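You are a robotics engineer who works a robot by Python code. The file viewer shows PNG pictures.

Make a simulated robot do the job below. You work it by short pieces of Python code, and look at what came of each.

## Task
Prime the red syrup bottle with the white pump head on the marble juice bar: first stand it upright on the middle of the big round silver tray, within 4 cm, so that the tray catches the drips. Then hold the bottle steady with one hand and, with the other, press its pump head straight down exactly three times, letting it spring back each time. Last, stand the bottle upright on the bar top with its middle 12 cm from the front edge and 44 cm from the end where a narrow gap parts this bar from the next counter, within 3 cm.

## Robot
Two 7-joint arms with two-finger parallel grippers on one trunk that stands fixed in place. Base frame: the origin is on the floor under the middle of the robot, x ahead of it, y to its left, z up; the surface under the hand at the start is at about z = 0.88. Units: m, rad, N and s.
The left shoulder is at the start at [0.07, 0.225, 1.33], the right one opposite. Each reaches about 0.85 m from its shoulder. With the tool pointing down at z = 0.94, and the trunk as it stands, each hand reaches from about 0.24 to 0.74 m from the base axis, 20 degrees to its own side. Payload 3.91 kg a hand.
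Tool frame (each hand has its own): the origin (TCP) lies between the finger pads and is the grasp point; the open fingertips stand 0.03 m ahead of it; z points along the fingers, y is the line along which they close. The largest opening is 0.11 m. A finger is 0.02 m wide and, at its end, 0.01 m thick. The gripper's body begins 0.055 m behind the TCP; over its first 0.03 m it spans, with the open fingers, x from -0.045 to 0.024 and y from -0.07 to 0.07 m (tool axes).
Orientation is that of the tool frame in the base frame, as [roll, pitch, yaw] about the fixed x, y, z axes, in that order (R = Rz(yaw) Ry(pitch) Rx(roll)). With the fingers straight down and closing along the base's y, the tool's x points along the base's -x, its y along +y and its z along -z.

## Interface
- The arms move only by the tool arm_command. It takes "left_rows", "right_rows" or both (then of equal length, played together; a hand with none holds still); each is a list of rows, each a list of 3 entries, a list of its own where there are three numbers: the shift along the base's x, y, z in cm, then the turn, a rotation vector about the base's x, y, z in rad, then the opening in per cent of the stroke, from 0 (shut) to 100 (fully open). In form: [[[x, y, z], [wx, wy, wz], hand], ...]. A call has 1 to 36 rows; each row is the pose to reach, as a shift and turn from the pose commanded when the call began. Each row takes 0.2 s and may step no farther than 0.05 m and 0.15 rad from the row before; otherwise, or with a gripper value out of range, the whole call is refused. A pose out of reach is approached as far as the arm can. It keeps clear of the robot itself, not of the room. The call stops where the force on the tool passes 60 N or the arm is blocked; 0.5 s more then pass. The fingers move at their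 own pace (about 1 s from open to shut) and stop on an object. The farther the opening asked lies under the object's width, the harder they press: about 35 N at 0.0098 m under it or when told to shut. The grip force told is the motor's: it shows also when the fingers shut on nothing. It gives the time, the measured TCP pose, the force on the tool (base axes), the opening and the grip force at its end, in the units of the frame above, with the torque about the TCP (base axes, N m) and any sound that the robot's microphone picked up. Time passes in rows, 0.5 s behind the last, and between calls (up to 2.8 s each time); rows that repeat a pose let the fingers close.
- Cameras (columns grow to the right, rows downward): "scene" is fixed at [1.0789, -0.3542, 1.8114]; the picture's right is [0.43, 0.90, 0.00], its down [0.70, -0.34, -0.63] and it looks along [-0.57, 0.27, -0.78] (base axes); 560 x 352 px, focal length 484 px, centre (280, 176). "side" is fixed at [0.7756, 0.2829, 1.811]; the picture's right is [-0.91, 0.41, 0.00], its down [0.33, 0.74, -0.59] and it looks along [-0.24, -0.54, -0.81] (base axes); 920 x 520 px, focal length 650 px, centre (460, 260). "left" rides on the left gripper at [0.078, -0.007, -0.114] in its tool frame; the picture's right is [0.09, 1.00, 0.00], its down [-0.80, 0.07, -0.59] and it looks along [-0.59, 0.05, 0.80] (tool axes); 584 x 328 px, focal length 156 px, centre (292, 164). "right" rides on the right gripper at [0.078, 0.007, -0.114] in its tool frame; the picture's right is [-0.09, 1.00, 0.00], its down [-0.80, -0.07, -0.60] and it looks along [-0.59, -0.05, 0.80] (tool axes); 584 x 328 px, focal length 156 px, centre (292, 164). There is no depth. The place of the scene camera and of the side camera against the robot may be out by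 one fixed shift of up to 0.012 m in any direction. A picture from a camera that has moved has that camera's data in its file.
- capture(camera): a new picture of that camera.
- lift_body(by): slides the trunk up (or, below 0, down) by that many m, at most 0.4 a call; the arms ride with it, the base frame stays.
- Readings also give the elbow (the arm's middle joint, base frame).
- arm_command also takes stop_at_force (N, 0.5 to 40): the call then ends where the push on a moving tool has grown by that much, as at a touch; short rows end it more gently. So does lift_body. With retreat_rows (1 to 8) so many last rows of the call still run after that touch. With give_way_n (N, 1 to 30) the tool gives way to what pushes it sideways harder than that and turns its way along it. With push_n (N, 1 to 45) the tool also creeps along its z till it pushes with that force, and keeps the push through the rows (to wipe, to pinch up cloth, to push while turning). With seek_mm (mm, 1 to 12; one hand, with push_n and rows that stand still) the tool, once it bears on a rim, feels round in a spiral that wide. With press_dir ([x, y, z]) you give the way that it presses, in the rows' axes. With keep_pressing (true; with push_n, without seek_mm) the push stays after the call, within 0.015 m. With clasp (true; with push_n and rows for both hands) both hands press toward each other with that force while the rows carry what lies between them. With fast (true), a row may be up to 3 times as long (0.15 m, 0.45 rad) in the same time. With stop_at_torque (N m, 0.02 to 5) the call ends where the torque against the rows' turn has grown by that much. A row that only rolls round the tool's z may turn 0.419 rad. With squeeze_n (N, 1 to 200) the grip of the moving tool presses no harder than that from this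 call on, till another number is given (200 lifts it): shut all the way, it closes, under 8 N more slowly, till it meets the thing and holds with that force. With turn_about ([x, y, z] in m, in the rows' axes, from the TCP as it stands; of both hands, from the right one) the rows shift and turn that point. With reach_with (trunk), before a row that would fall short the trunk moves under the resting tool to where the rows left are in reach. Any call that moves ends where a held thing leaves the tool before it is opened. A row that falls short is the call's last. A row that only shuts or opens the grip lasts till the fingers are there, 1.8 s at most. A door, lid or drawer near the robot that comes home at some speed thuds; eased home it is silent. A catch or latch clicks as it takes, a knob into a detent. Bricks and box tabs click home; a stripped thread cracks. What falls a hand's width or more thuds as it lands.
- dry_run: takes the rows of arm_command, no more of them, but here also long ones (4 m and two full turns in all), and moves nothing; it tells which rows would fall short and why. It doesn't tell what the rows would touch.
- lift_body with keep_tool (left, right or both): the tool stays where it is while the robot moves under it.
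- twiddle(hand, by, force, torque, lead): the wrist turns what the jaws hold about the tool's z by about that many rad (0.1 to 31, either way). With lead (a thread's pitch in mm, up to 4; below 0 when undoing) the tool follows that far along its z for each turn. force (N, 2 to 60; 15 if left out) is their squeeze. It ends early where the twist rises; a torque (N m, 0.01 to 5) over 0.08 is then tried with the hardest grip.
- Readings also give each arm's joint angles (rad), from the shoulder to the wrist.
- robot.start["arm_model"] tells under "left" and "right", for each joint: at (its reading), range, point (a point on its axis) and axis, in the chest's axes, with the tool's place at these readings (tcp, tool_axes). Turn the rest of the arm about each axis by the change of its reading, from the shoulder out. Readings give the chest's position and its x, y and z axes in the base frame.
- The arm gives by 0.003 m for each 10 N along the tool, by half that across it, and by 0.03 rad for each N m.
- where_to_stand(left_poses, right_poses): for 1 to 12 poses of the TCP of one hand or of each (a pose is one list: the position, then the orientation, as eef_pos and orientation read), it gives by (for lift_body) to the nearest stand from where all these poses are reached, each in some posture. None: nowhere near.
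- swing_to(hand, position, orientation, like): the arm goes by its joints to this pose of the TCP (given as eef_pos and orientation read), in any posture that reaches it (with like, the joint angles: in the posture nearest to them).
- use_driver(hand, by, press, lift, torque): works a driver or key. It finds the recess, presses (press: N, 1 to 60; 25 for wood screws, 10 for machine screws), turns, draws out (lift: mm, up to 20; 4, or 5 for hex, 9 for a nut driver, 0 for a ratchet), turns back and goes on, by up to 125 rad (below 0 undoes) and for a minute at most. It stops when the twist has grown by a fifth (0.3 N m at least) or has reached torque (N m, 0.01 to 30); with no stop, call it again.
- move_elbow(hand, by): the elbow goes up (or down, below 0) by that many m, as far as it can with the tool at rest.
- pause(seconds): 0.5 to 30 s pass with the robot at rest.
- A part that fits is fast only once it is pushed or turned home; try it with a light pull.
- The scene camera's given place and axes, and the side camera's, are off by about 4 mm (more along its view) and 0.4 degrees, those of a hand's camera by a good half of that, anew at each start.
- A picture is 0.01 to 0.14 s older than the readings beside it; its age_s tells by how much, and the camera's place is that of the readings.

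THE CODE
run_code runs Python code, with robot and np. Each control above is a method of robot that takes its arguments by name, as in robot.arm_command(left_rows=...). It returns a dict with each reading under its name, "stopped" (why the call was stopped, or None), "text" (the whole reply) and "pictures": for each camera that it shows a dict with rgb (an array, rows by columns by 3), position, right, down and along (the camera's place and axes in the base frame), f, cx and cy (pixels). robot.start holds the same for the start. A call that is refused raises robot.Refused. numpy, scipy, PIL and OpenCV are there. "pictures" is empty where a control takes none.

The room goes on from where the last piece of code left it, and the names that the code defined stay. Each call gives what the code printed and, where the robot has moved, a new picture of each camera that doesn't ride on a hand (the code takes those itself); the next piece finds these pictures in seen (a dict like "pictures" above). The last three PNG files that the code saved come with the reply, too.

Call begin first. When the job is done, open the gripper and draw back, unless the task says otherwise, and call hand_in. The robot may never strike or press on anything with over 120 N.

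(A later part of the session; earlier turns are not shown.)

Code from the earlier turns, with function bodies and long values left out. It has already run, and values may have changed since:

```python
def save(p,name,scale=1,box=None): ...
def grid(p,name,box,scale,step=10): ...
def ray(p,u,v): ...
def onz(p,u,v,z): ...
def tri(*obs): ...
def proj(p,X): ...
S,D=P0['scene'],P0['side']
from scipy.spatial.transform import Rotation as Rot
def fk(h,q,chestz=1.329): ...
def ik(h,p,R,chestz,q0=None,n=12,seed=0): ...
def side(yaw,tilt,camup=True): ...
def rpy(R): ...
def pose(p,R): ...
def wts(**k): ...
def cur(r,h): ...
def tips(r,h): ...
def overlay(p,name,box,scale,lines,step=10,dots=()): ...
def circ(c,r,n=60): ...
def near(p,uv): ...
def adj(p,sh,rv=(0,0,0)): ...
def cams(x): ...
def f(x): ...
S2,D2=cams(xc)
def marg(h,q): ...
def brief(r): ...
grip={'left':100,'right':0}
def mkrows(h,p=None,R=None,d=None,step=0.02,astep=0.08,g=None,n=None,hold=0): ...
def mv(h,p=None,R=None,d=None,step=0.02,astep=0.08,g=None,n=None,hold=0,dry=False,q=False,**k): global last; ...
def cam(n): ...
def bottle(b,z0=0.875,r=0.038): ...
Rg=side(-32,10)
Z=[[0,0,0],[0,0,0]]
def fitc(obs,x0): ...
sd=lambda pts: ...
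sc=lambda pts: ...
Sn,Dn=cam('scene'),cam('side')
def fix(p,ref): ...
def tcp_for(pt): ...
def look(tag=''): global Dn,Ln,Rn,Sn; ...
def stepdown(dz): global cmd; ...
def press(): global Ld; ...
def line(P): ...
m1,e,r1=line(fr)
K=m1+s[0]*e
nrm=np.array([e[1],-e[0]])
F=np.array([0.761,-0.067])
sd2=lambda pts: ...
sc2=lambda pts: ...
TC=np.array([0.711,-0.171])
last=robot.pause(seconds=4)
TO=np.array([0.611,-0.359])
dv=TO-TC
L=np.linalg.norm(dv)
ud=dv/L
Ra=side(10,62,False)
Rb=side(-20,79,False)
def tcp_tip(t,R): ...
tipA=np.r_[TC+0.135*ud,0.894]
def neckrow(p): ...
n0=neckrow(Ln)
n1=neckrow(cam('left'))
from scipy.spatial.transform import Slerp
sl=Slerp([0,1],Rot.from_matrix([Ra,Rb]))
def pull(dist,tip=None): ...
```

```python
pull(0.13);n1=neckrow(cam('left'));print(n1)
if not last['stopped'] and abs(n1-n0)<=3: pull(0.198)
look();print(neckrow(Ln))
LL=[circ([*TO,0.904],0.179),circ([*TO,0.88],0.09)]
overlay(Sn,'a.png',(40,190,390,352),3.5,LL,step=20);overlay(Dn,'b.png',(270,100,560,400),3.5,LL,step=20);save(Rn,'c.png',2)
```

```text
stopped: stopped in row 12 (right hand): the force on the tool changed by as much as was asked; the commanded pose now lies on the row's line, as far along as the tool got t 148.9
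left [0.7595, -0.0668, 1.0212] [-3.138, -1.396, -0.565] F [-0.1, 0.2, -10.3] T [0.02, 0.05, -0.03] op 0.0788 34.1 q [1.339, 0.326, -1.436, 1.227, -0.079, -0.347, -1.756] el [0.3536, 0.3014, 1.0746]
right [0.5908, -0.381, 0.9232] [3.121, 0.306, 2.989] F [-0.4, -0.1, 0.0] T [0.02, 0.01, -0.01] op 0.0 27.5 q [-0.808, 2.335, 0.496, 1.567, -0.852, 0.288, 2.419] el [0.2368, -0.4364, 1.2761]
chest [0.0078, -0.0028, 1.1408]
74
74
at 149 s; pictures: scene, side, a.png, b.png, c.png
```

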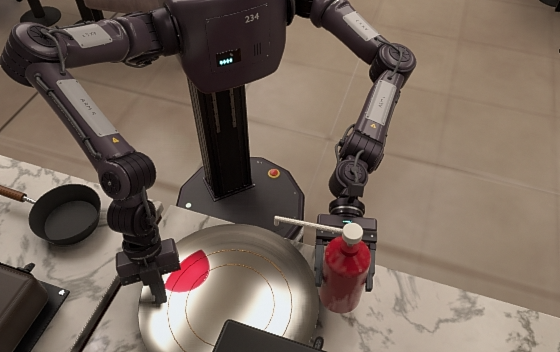

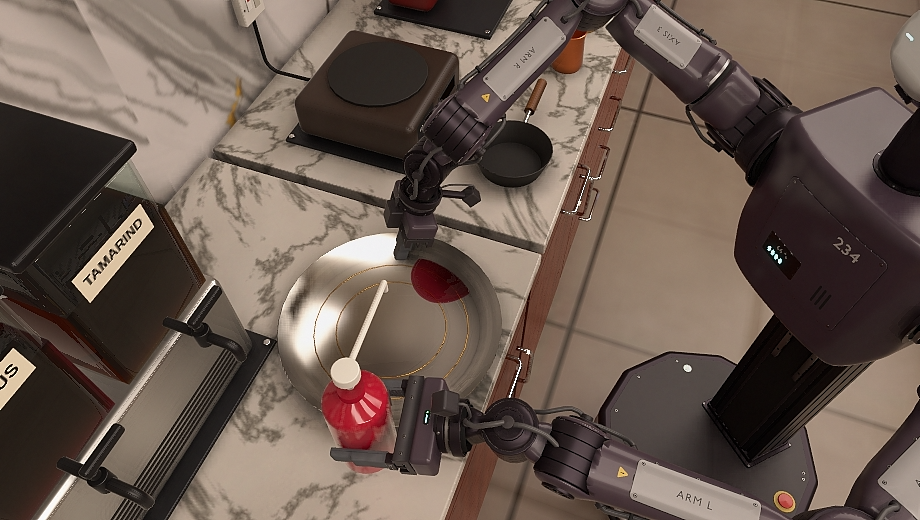

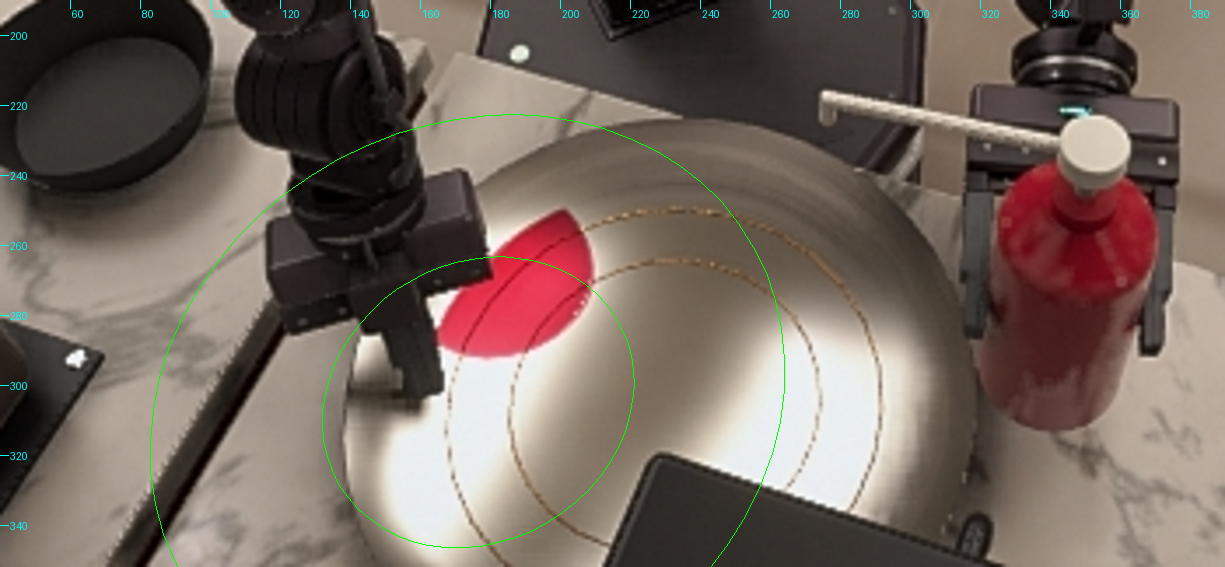

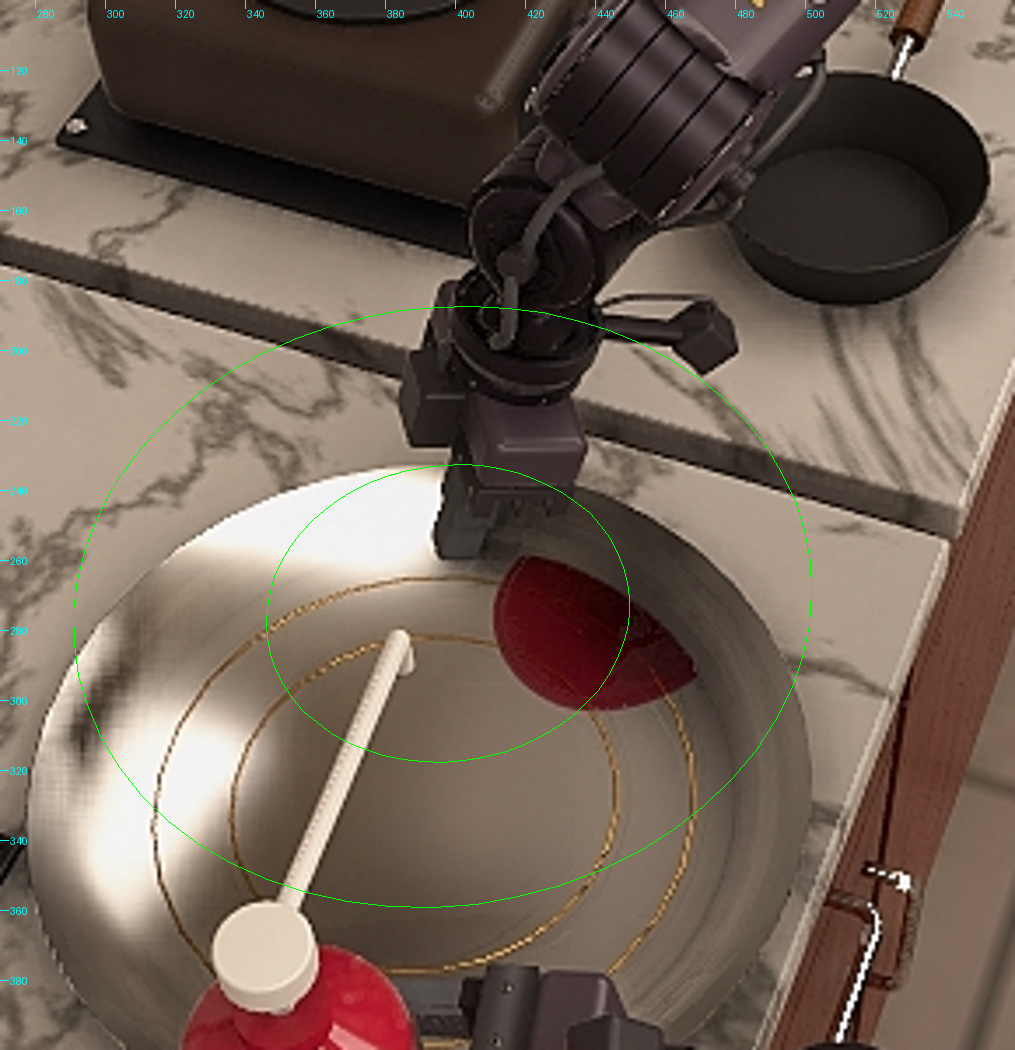

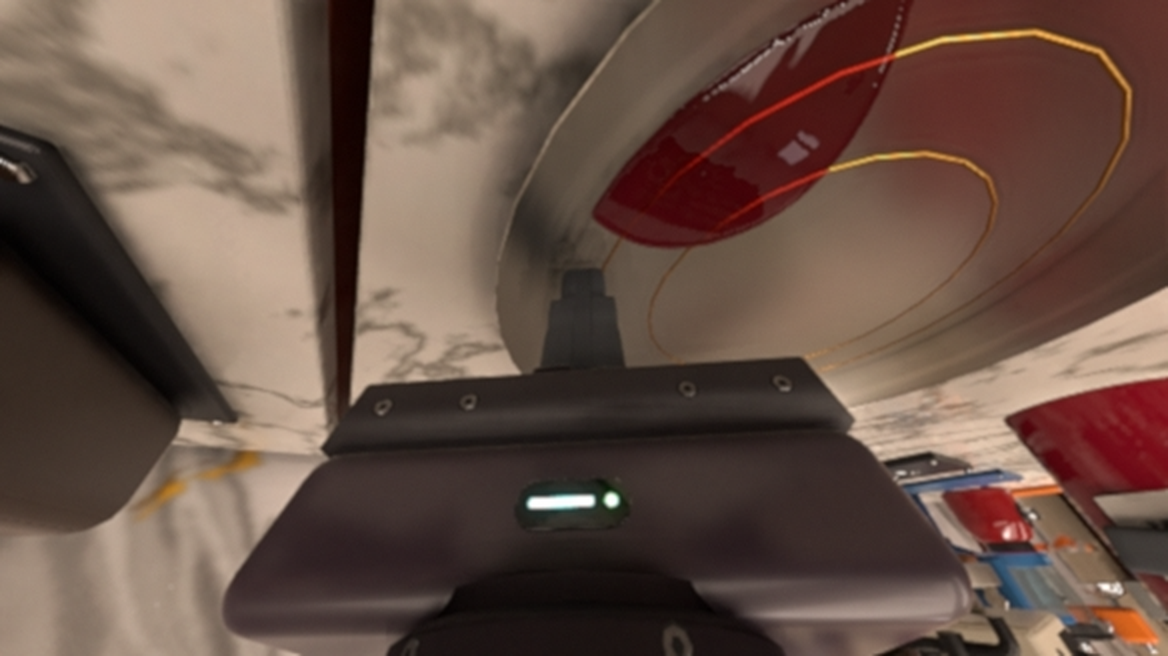

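```python
tipA[2]=0.8955
pull(0.155);n1=neckrow(cam('left'));print(n1)
if not last['stopped'] and abs(n1-n0)<=3: pull(0.2)
look();print(neckrow(Ln))
overlay(Sn,'a.png',(40,190,390,352),3.5,LL,step=20);overlay(Dn,'b.png',(270,100,560,400),3.5,LL,step=20);save(Rn,'c.png',2)
```

```text
stopped: None t 152.1
left [0.7582, -0.0653, 1.0233] [3.141, -1.396, -0.564] F [0.1, -0.7, -11.9] T [0.03, 0.01, -0.01] op 0.0788 34.6 q [1.337, 0.328, -1.438, 1.229, -0.079, -0.347, -1.756] el [0.3551, 0.3033, 1.0779]
right [0.5688, -0.4249, 0.928] [3.126, 0.225, 2.838] F [0.5, 3.0, 5.1] T [0.03, -0.04, 0.0] op 0.0 27.4 q [-0.778, 2.302, 0.454, 1.506, -0.948, 0.361, 2.449] el [0.2278, -0.4394, 1.2745]
chest [0.0078, -0.0003, 1.141]
73
stopped: None t 155.1
left [0.7584, -0.0646, 1.0236] [3.139, -1.397, -0.559] F [-0.6, -0.3, -11.0] T [0.02, 0.02, -0.03] op 0.0788 34.4 q [1.337, 0.326, -1.438, 1.225, -0.079, -0.346, -1.756] el [0.3551, 0.3033, 1.0779]
right [0.5492, -0.4624, 0.9271] [-3.141, 0.195, 2.791] F [1.8, 5.9, 10.7] T [0.14, 0.04, -0.08] op 0.0 27.4 q [-0.738, 2.251, 0.394, 1.482, -0.99, 0.38, 2.398] el [0.2172, -0.452, 1.2723]
chest [0.0059, -0.0006, 1.1416]
73
at 155 s; pictures: scene, side, a.png, b.png, c.png
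```

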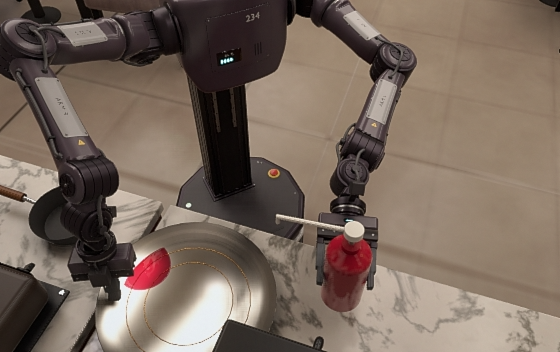

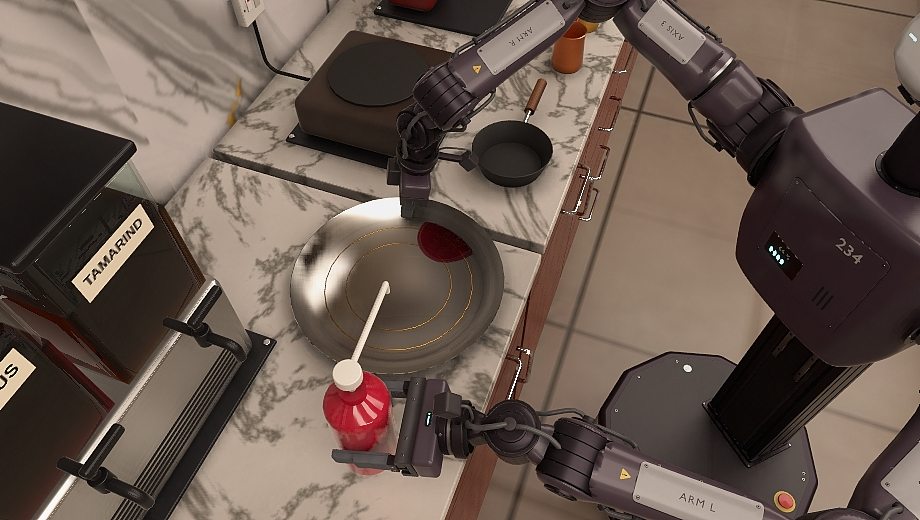

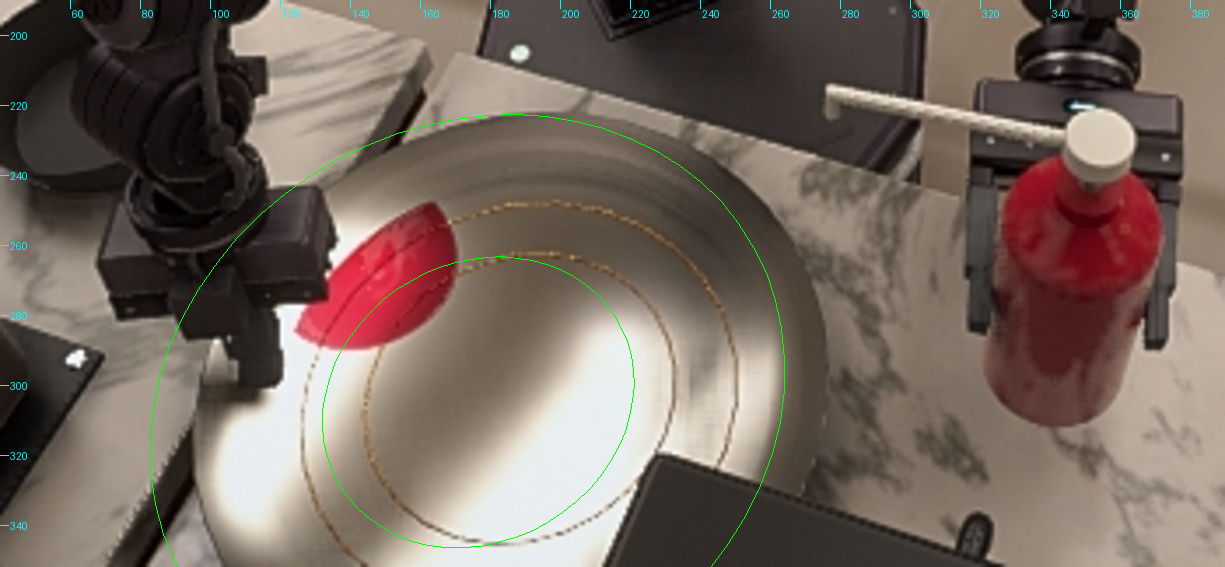

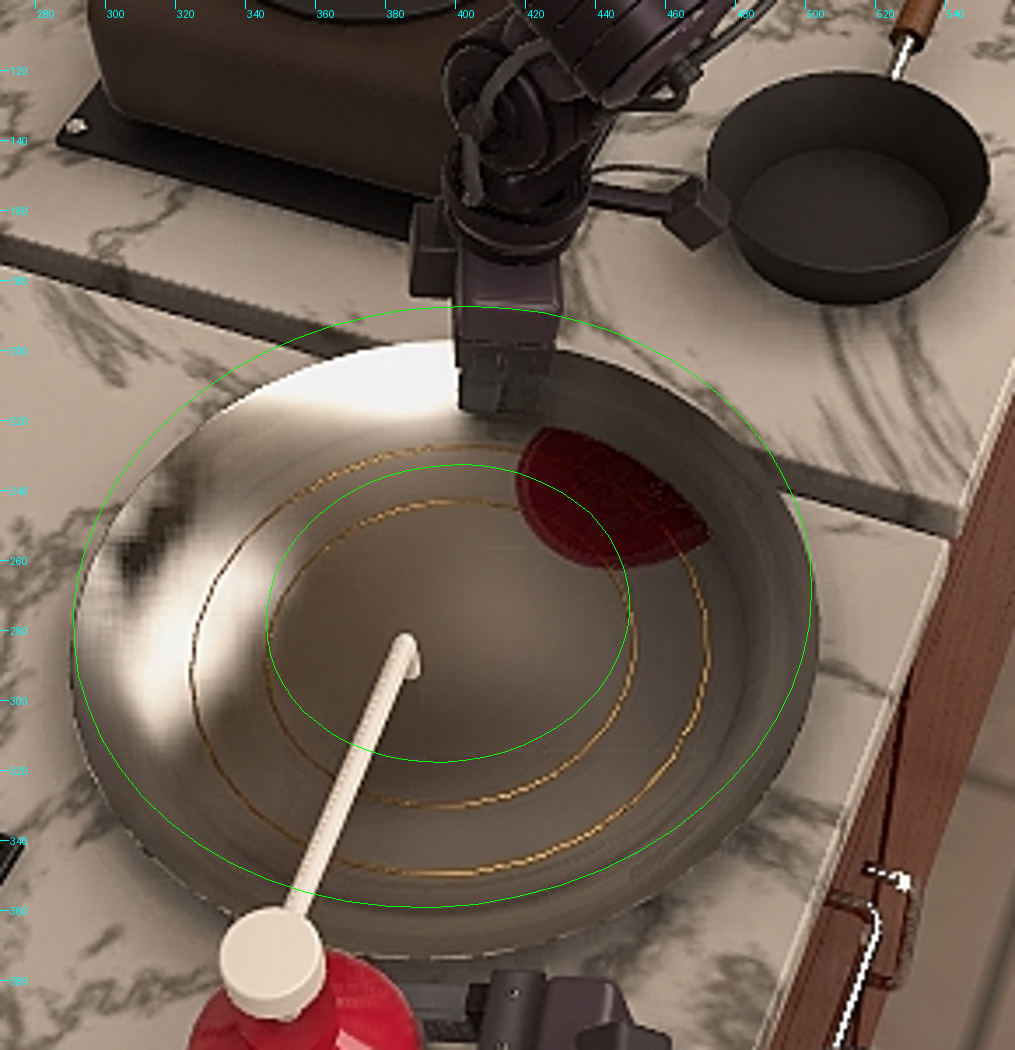

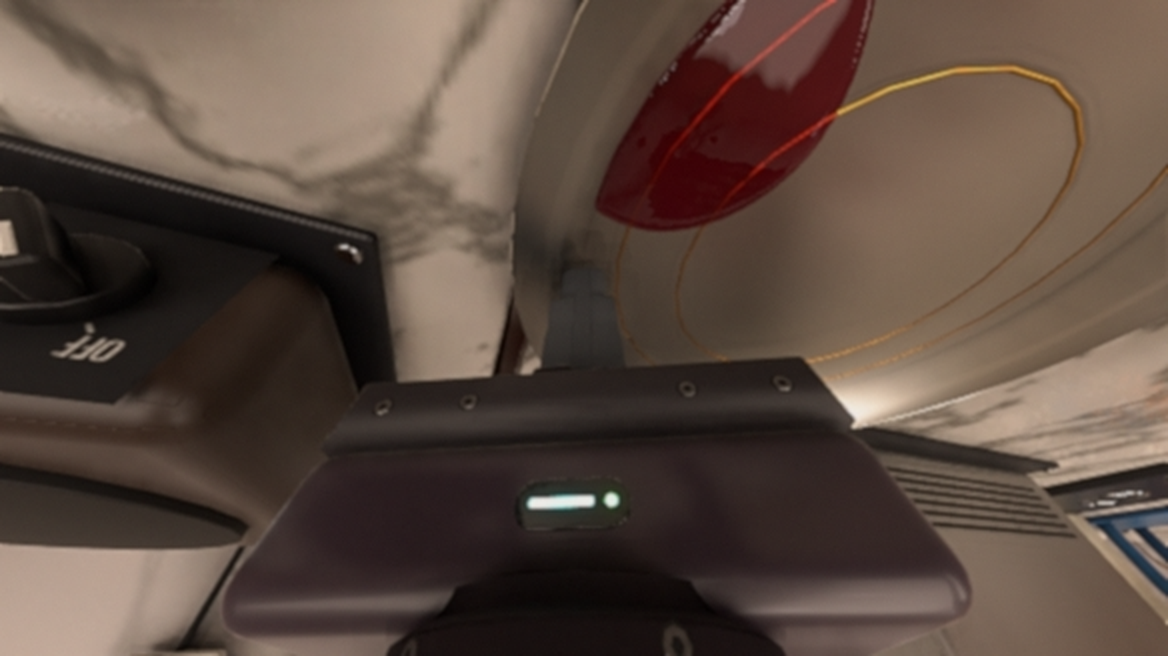

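```python
mv('right',d=[*(ud*0.014),0.0007],step=0.003,hold=2,stop_at_force=10)
mv('right',d=[*(-ud*0.005),0.012],n=4,q=True)
mv('right',d=[0,0.01,0.10],step=0.012,q=True)
n1=neckrow(cam('left'));print(n1)
mv('left',np.r_[F-0.001*Rg[:2,2],0.978],Rg,step=0.005,hold=2,stop_at_force=8)
if not last['stopped']: mv('left',d=[0,0,-0.022],step=0.001,stop_at_force=9)
look()
FL=bottle(F,0.878,0.0395)
overlay(Sn,'a.png',(60,190,400,352),3.5,LL+FL,step=20);overlay(Dn,'b.png',(270,170,560,520),3,LL+FL,step=20)
```

```text
stopped: None t 156.7
left [0.7594, -0.065, 1.0223] [3.141, -1.399, -0.566] F [0.0, -0.6, -10.6] T [0.01, 0.0, -0.01] op 0.0788 34.2 q [1.337, 0.328, -1.438, 1.227, -0.079, -0.347, -1.756] el [0.3551, 0.3033, 1.0779]
right [0.5421, -0.4766, 0.9285] [-3.14, 0.197, 2.791] F [1.8, 2.8, 8.9] T [0.02, 0.05, -0.03] op 0.0 27.2 q [-0.71, 2.224, 0.37, 1.484, -0.997, 0.375, 2.367] el [0.2049, -0.4589, 1.2705]
chest [0.0068, 0.0001, 1.1421]
74
stopped: None t 162.8
left [0.7591, -0.0662, 0.9781] [-3.14, -1.394, -0.555] F [0.0, 0.9, -10.5] T [0.02, 0.06, 0.01] op 0.0788 34.3 q [1.274, 0.305, -1.482, 1.18, 0.016, -0.323, -1.792] el [0.3499, 0.2945, 1.0583]
right [0.5432, -0.4627, 1.0353] [-3.134, 0.192, 2.791] F [0.5, 0.1, 0.6] T [-0.01, -0.01, -0.02] op 0.0 27.6 q [-0.532, 2.332, 0.386, 1.433, -1.194, 0.541, 2.307] el [0.1947, -0.4371, 1.3168]
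chest [0.0079, -0.0019, 1.1418]
stopped: stopped in row 19 (left hand): the force on the tool changed by as much as was asked; the commanded pose now lies on the row's line, as far along as the tool got t 167.1
left [0.7598, -0.0656, 0.9634] [3.124, -1.395, -0.536] F [0.6, 1.2, -5.2] T [-0.09, 0.03, 0.0] op 0.0788 34.1 q [1.253, 0.291, -1.494, 1.15, 0.045, -0.305, -1.801] el [0.3472, 0.2943, 1.0521]
right [0.5429, -0.4627, 1.0355] [-3.134, 0.192, 2.791] F [-0.4, -0.9, -0.5] T [-0.02, -0.01, 0.01] op 0.0 27.5 q [-0.534, 2.334, 0.386, 1.429, -1.192, 0.541, 2.307] el [0.1947, -0.4371, 1.3168]
chest [0.0069, -0.0014, 1.1417]
at 167 s; pictures: scene, side, a.png, b.png
```

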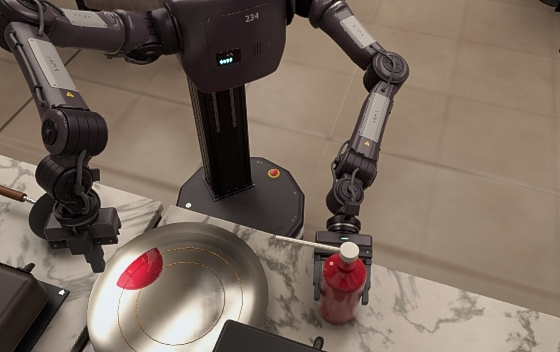

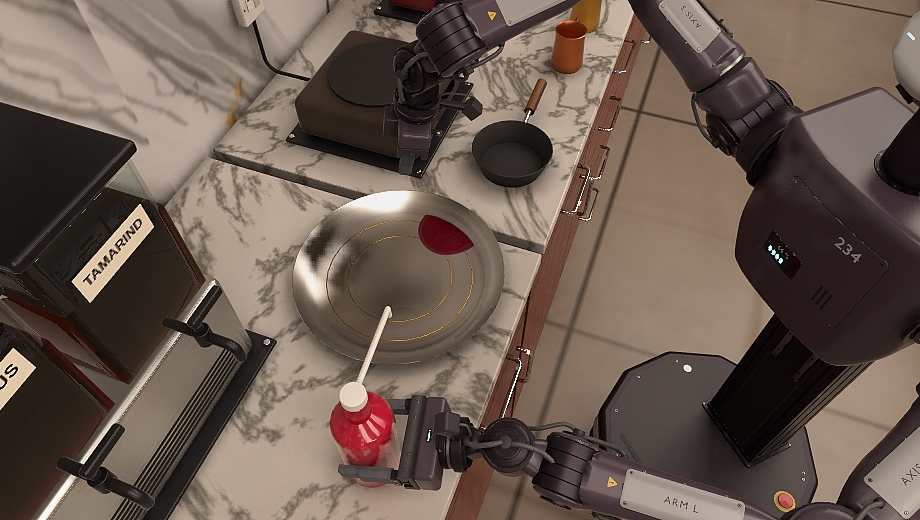

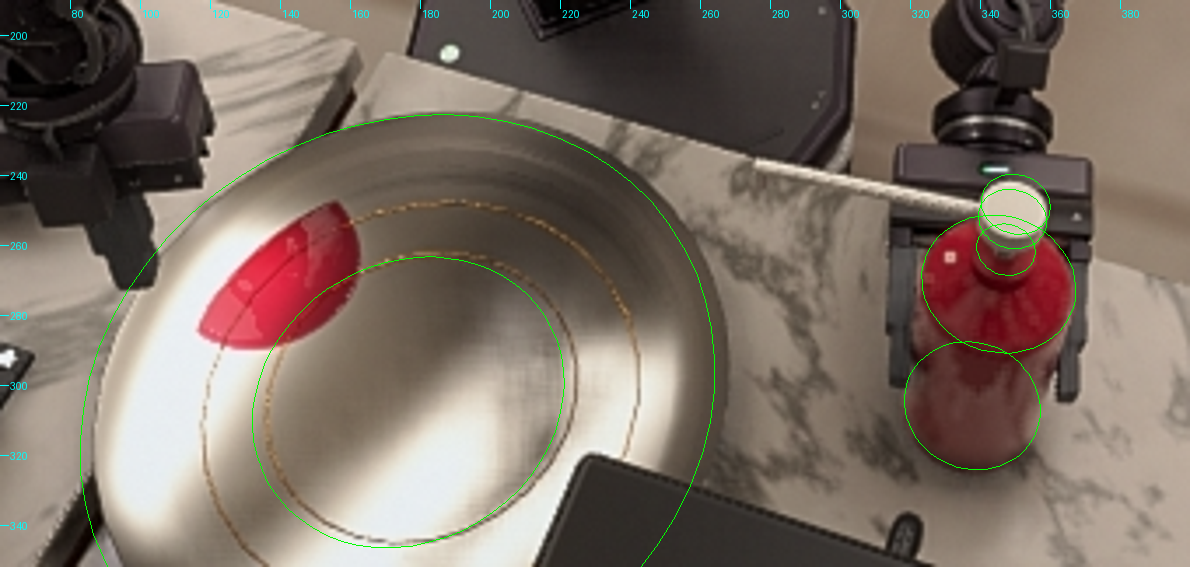

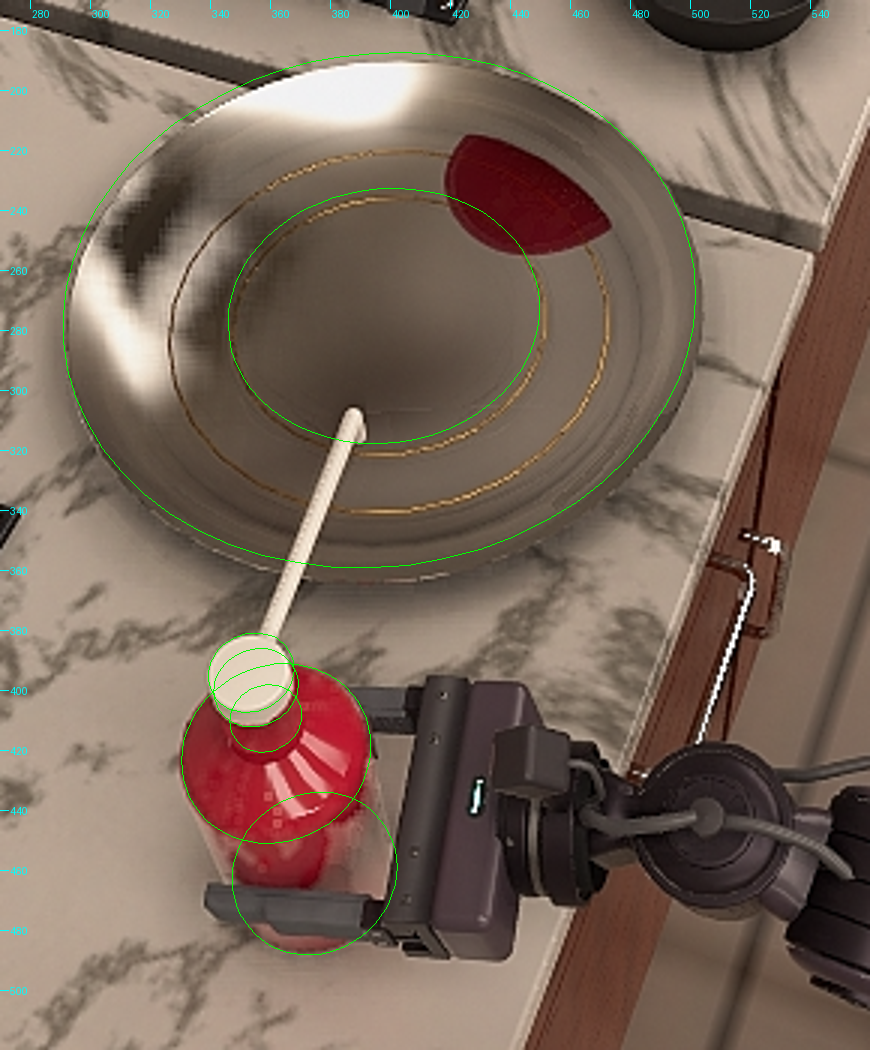

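```python
mv('left',d=[0,0,-0.0015],n=3,hold=2,q=True);print(last['left_force'])
last=robot.arm_command(left_rows=[Z+[g] for g in (40,60,68,74,80,90,100,100,100)]);grip['left']=100;print(last['left_opening'])
mv('left',d=-0.13*Rg[:,2],step=0.01,stop_at_force=5)
mv('left',d=[-0.06,0.05,0.10],step=0.02,q=True)
mv('right',[0.44,-0.40,1.22],side(0,55,False),step=0.02,q=True)
mv('right',d=[0,0,0],n=3,g=100,q=True)
last=robot.pause(seconds=2);brief(last)
look()
overlay(Sn,'a.png',(300,225,390,335),8,FL);overlay(Dn,'b.png',(315,370,425,500),7,FL);save(Ln,'c.png',2)
```

```text
[1.6, 0.7, -3.8]
0.1099
stopped: None t 177.6
left [0.6499, 0.0021, 0.9833] [3.129, -1.395, -0.542] F [0.0, -0.3, -0.3] T [-0.02, 0.01, 0.01] op 0.1099 0.0 q [1.203, 0.705, -1.492, 1.766, 0.077, -0.504, -1.824] el [0.2956, 0.4029, 1.0566]
right [0.543, -0.464, 1.0365] [-3.135, 0.191, 2.791] F [0.2, 0.3, 0.2] T [-0.03, -0.01, -0.01] op 0.0 27.1 q [-0.539, 2.335, 0.386, 1.424, -1.19, 0.545, 2.306] el [0.1946, -0.436, 1.3166]
chest [0.0042, -0.0013, 1.1422]
stopped: None t 186.5
left [0.5909, 0.0529, 1.0825] [3.129, -1.393, -0.543] F [0.2, 0.1, 0.4] T [-0.05, 0.02, 0.01] op 0.1099 0.0 q [1.333, 0.976, -1.34, 2.096, -0.237, -0.562, -1.578] el [0.2485, 0.4627, 1.1041]
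right [0.438, -0.3997, 1.2185] [3.14, 0.614, 3.141] F [0.1, 0.1, -0.7] T [-0.02, -0.04, 0.01] op 0.1102 0.1 q [0.386, 2.218, 0.192, 1.925, -1.241, 0.552, 2.161] el [0.0178, -0.4625, 1.3197]
chest [0.0044, -0.0014, 1.1403]
at 187 s; pictures: scene, side, a.png, b.png, c.png
```

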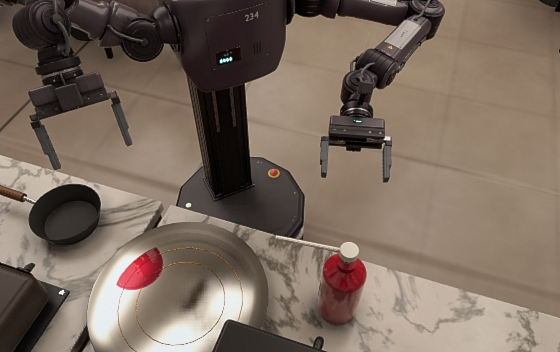

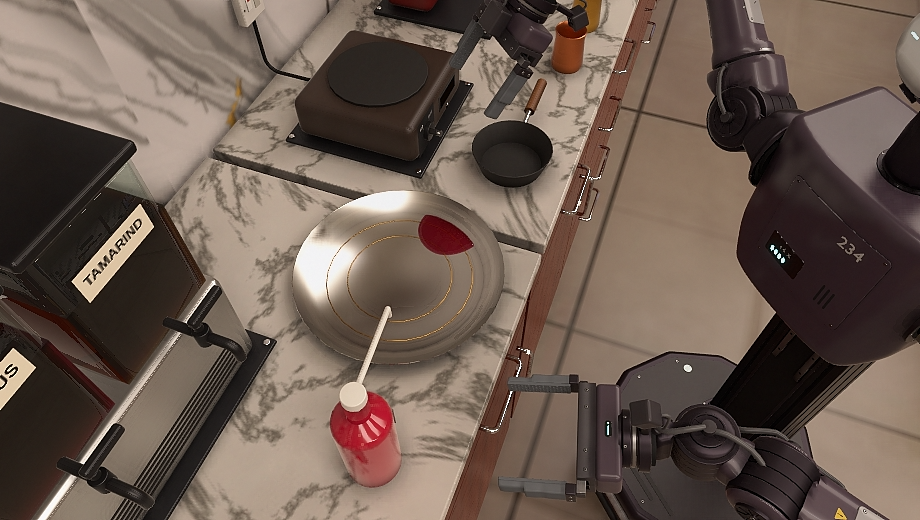

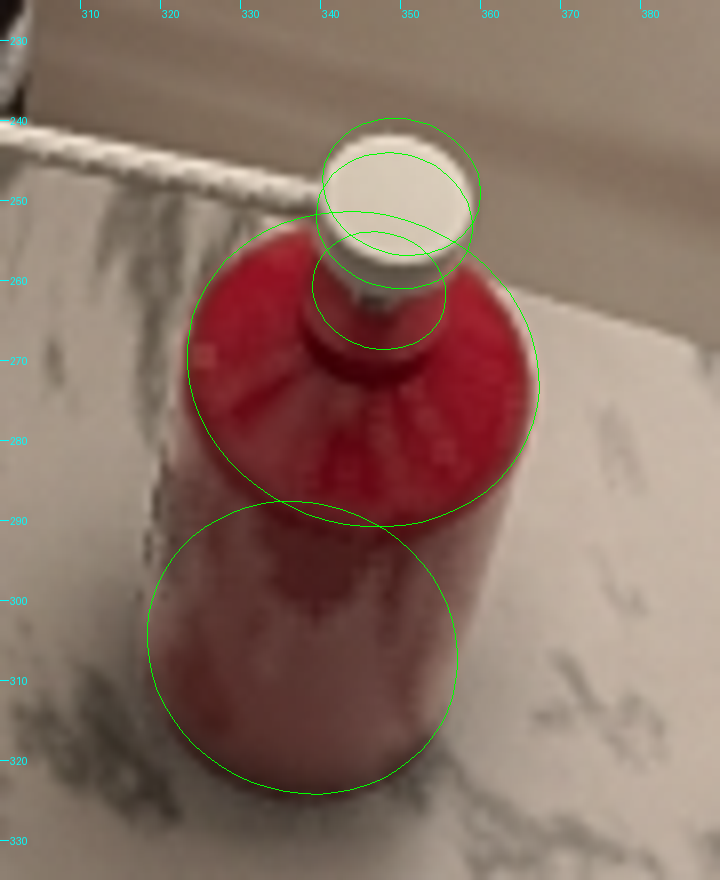

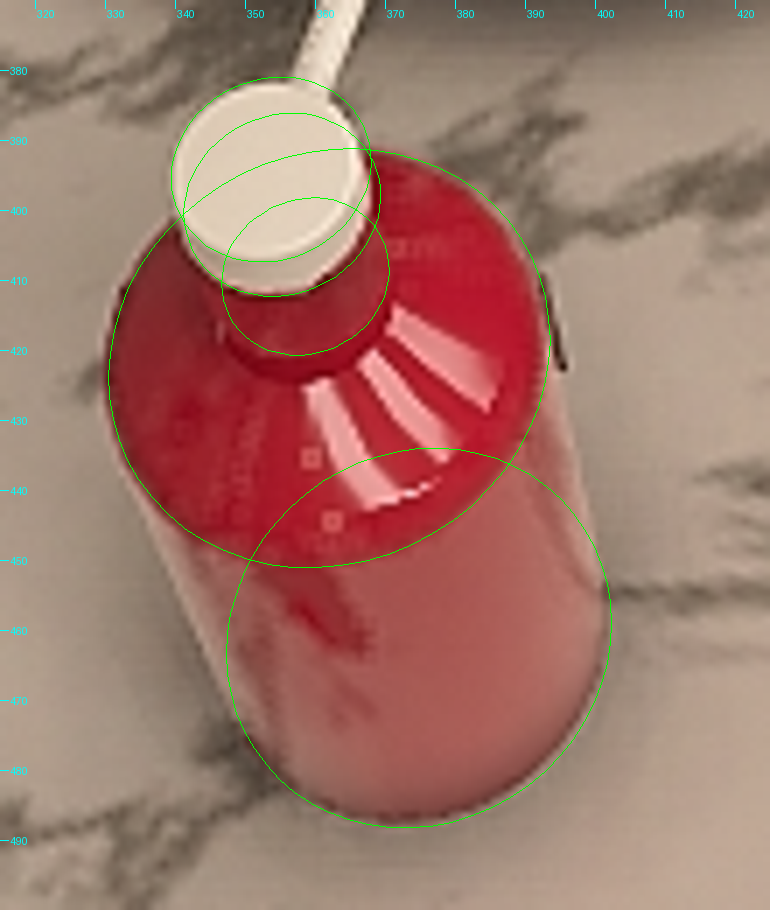

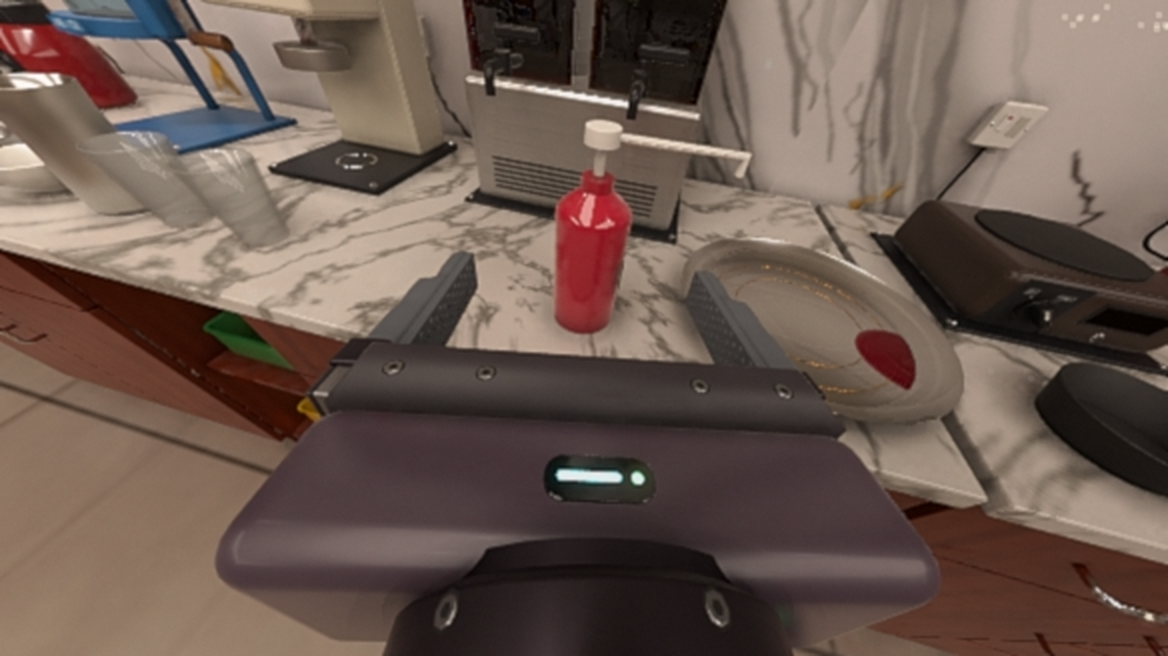

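```python
hd=tri((S2,349.7,249.5),(D2,353,394.3),(Ln,301.3,62.5));print(hd)
print('from end',(hd[0][:2]-K)@e,'from front',(hd[0][:2]-K)@nrm)
c=[onz(D2,*uv,0.881) for uv in[(270+468/3,170+135/3),(270+611/3,170+226/3)]];tc=onz(D2,399.3,277,0.88);m=(c[0]+c[1])/2
print('tray',tc,np.linalg.norm(tc[:2]-TO),'puddle angle',np.degrees(np.arctan2(m[1]-tc[1],m[0]-tc[0])))
save(np.abs(np.asarray(Dn['rgb']).astype(int)-np.asarray(D['rgb']).astype(int)).clip(0,85)*3,'a.png',1.2)
```

```text
(array([ 0.763, -0.068,  1.105]), [0.0016, 0.0016, 0.0014])
from end 0.4395474370458192 from front 0.12122761779401035
tray [ 0.612 -0.351  0.88 ] 0.008249570954231128 puddle angle -154.17682296330992
at 187 s; pictures: a.png
```

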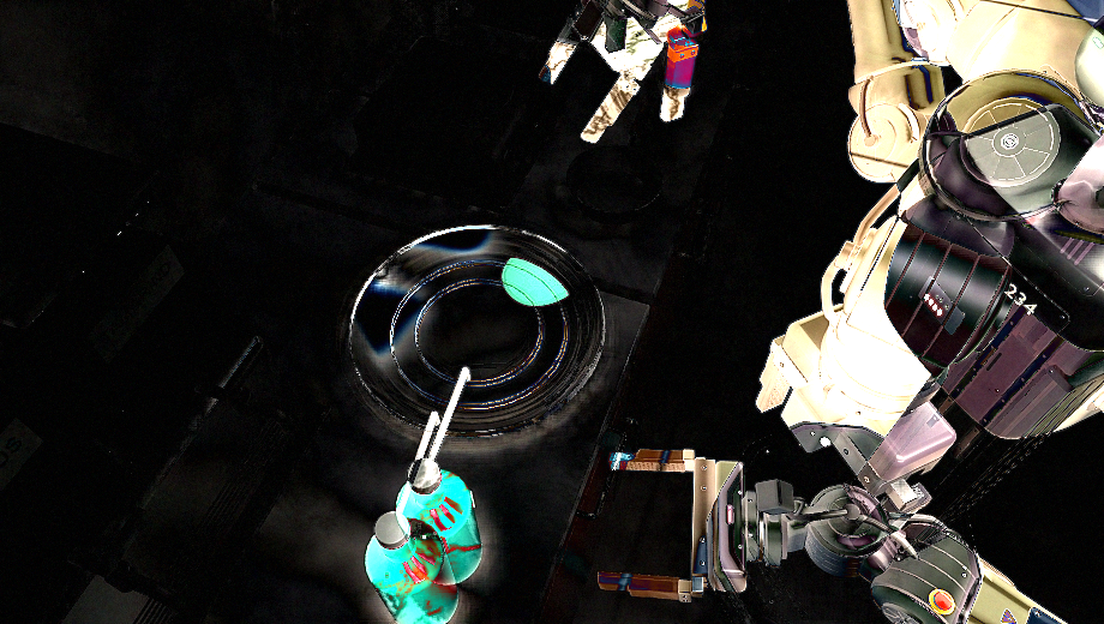

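Request:
hand_in()

```text
Handed in.
```

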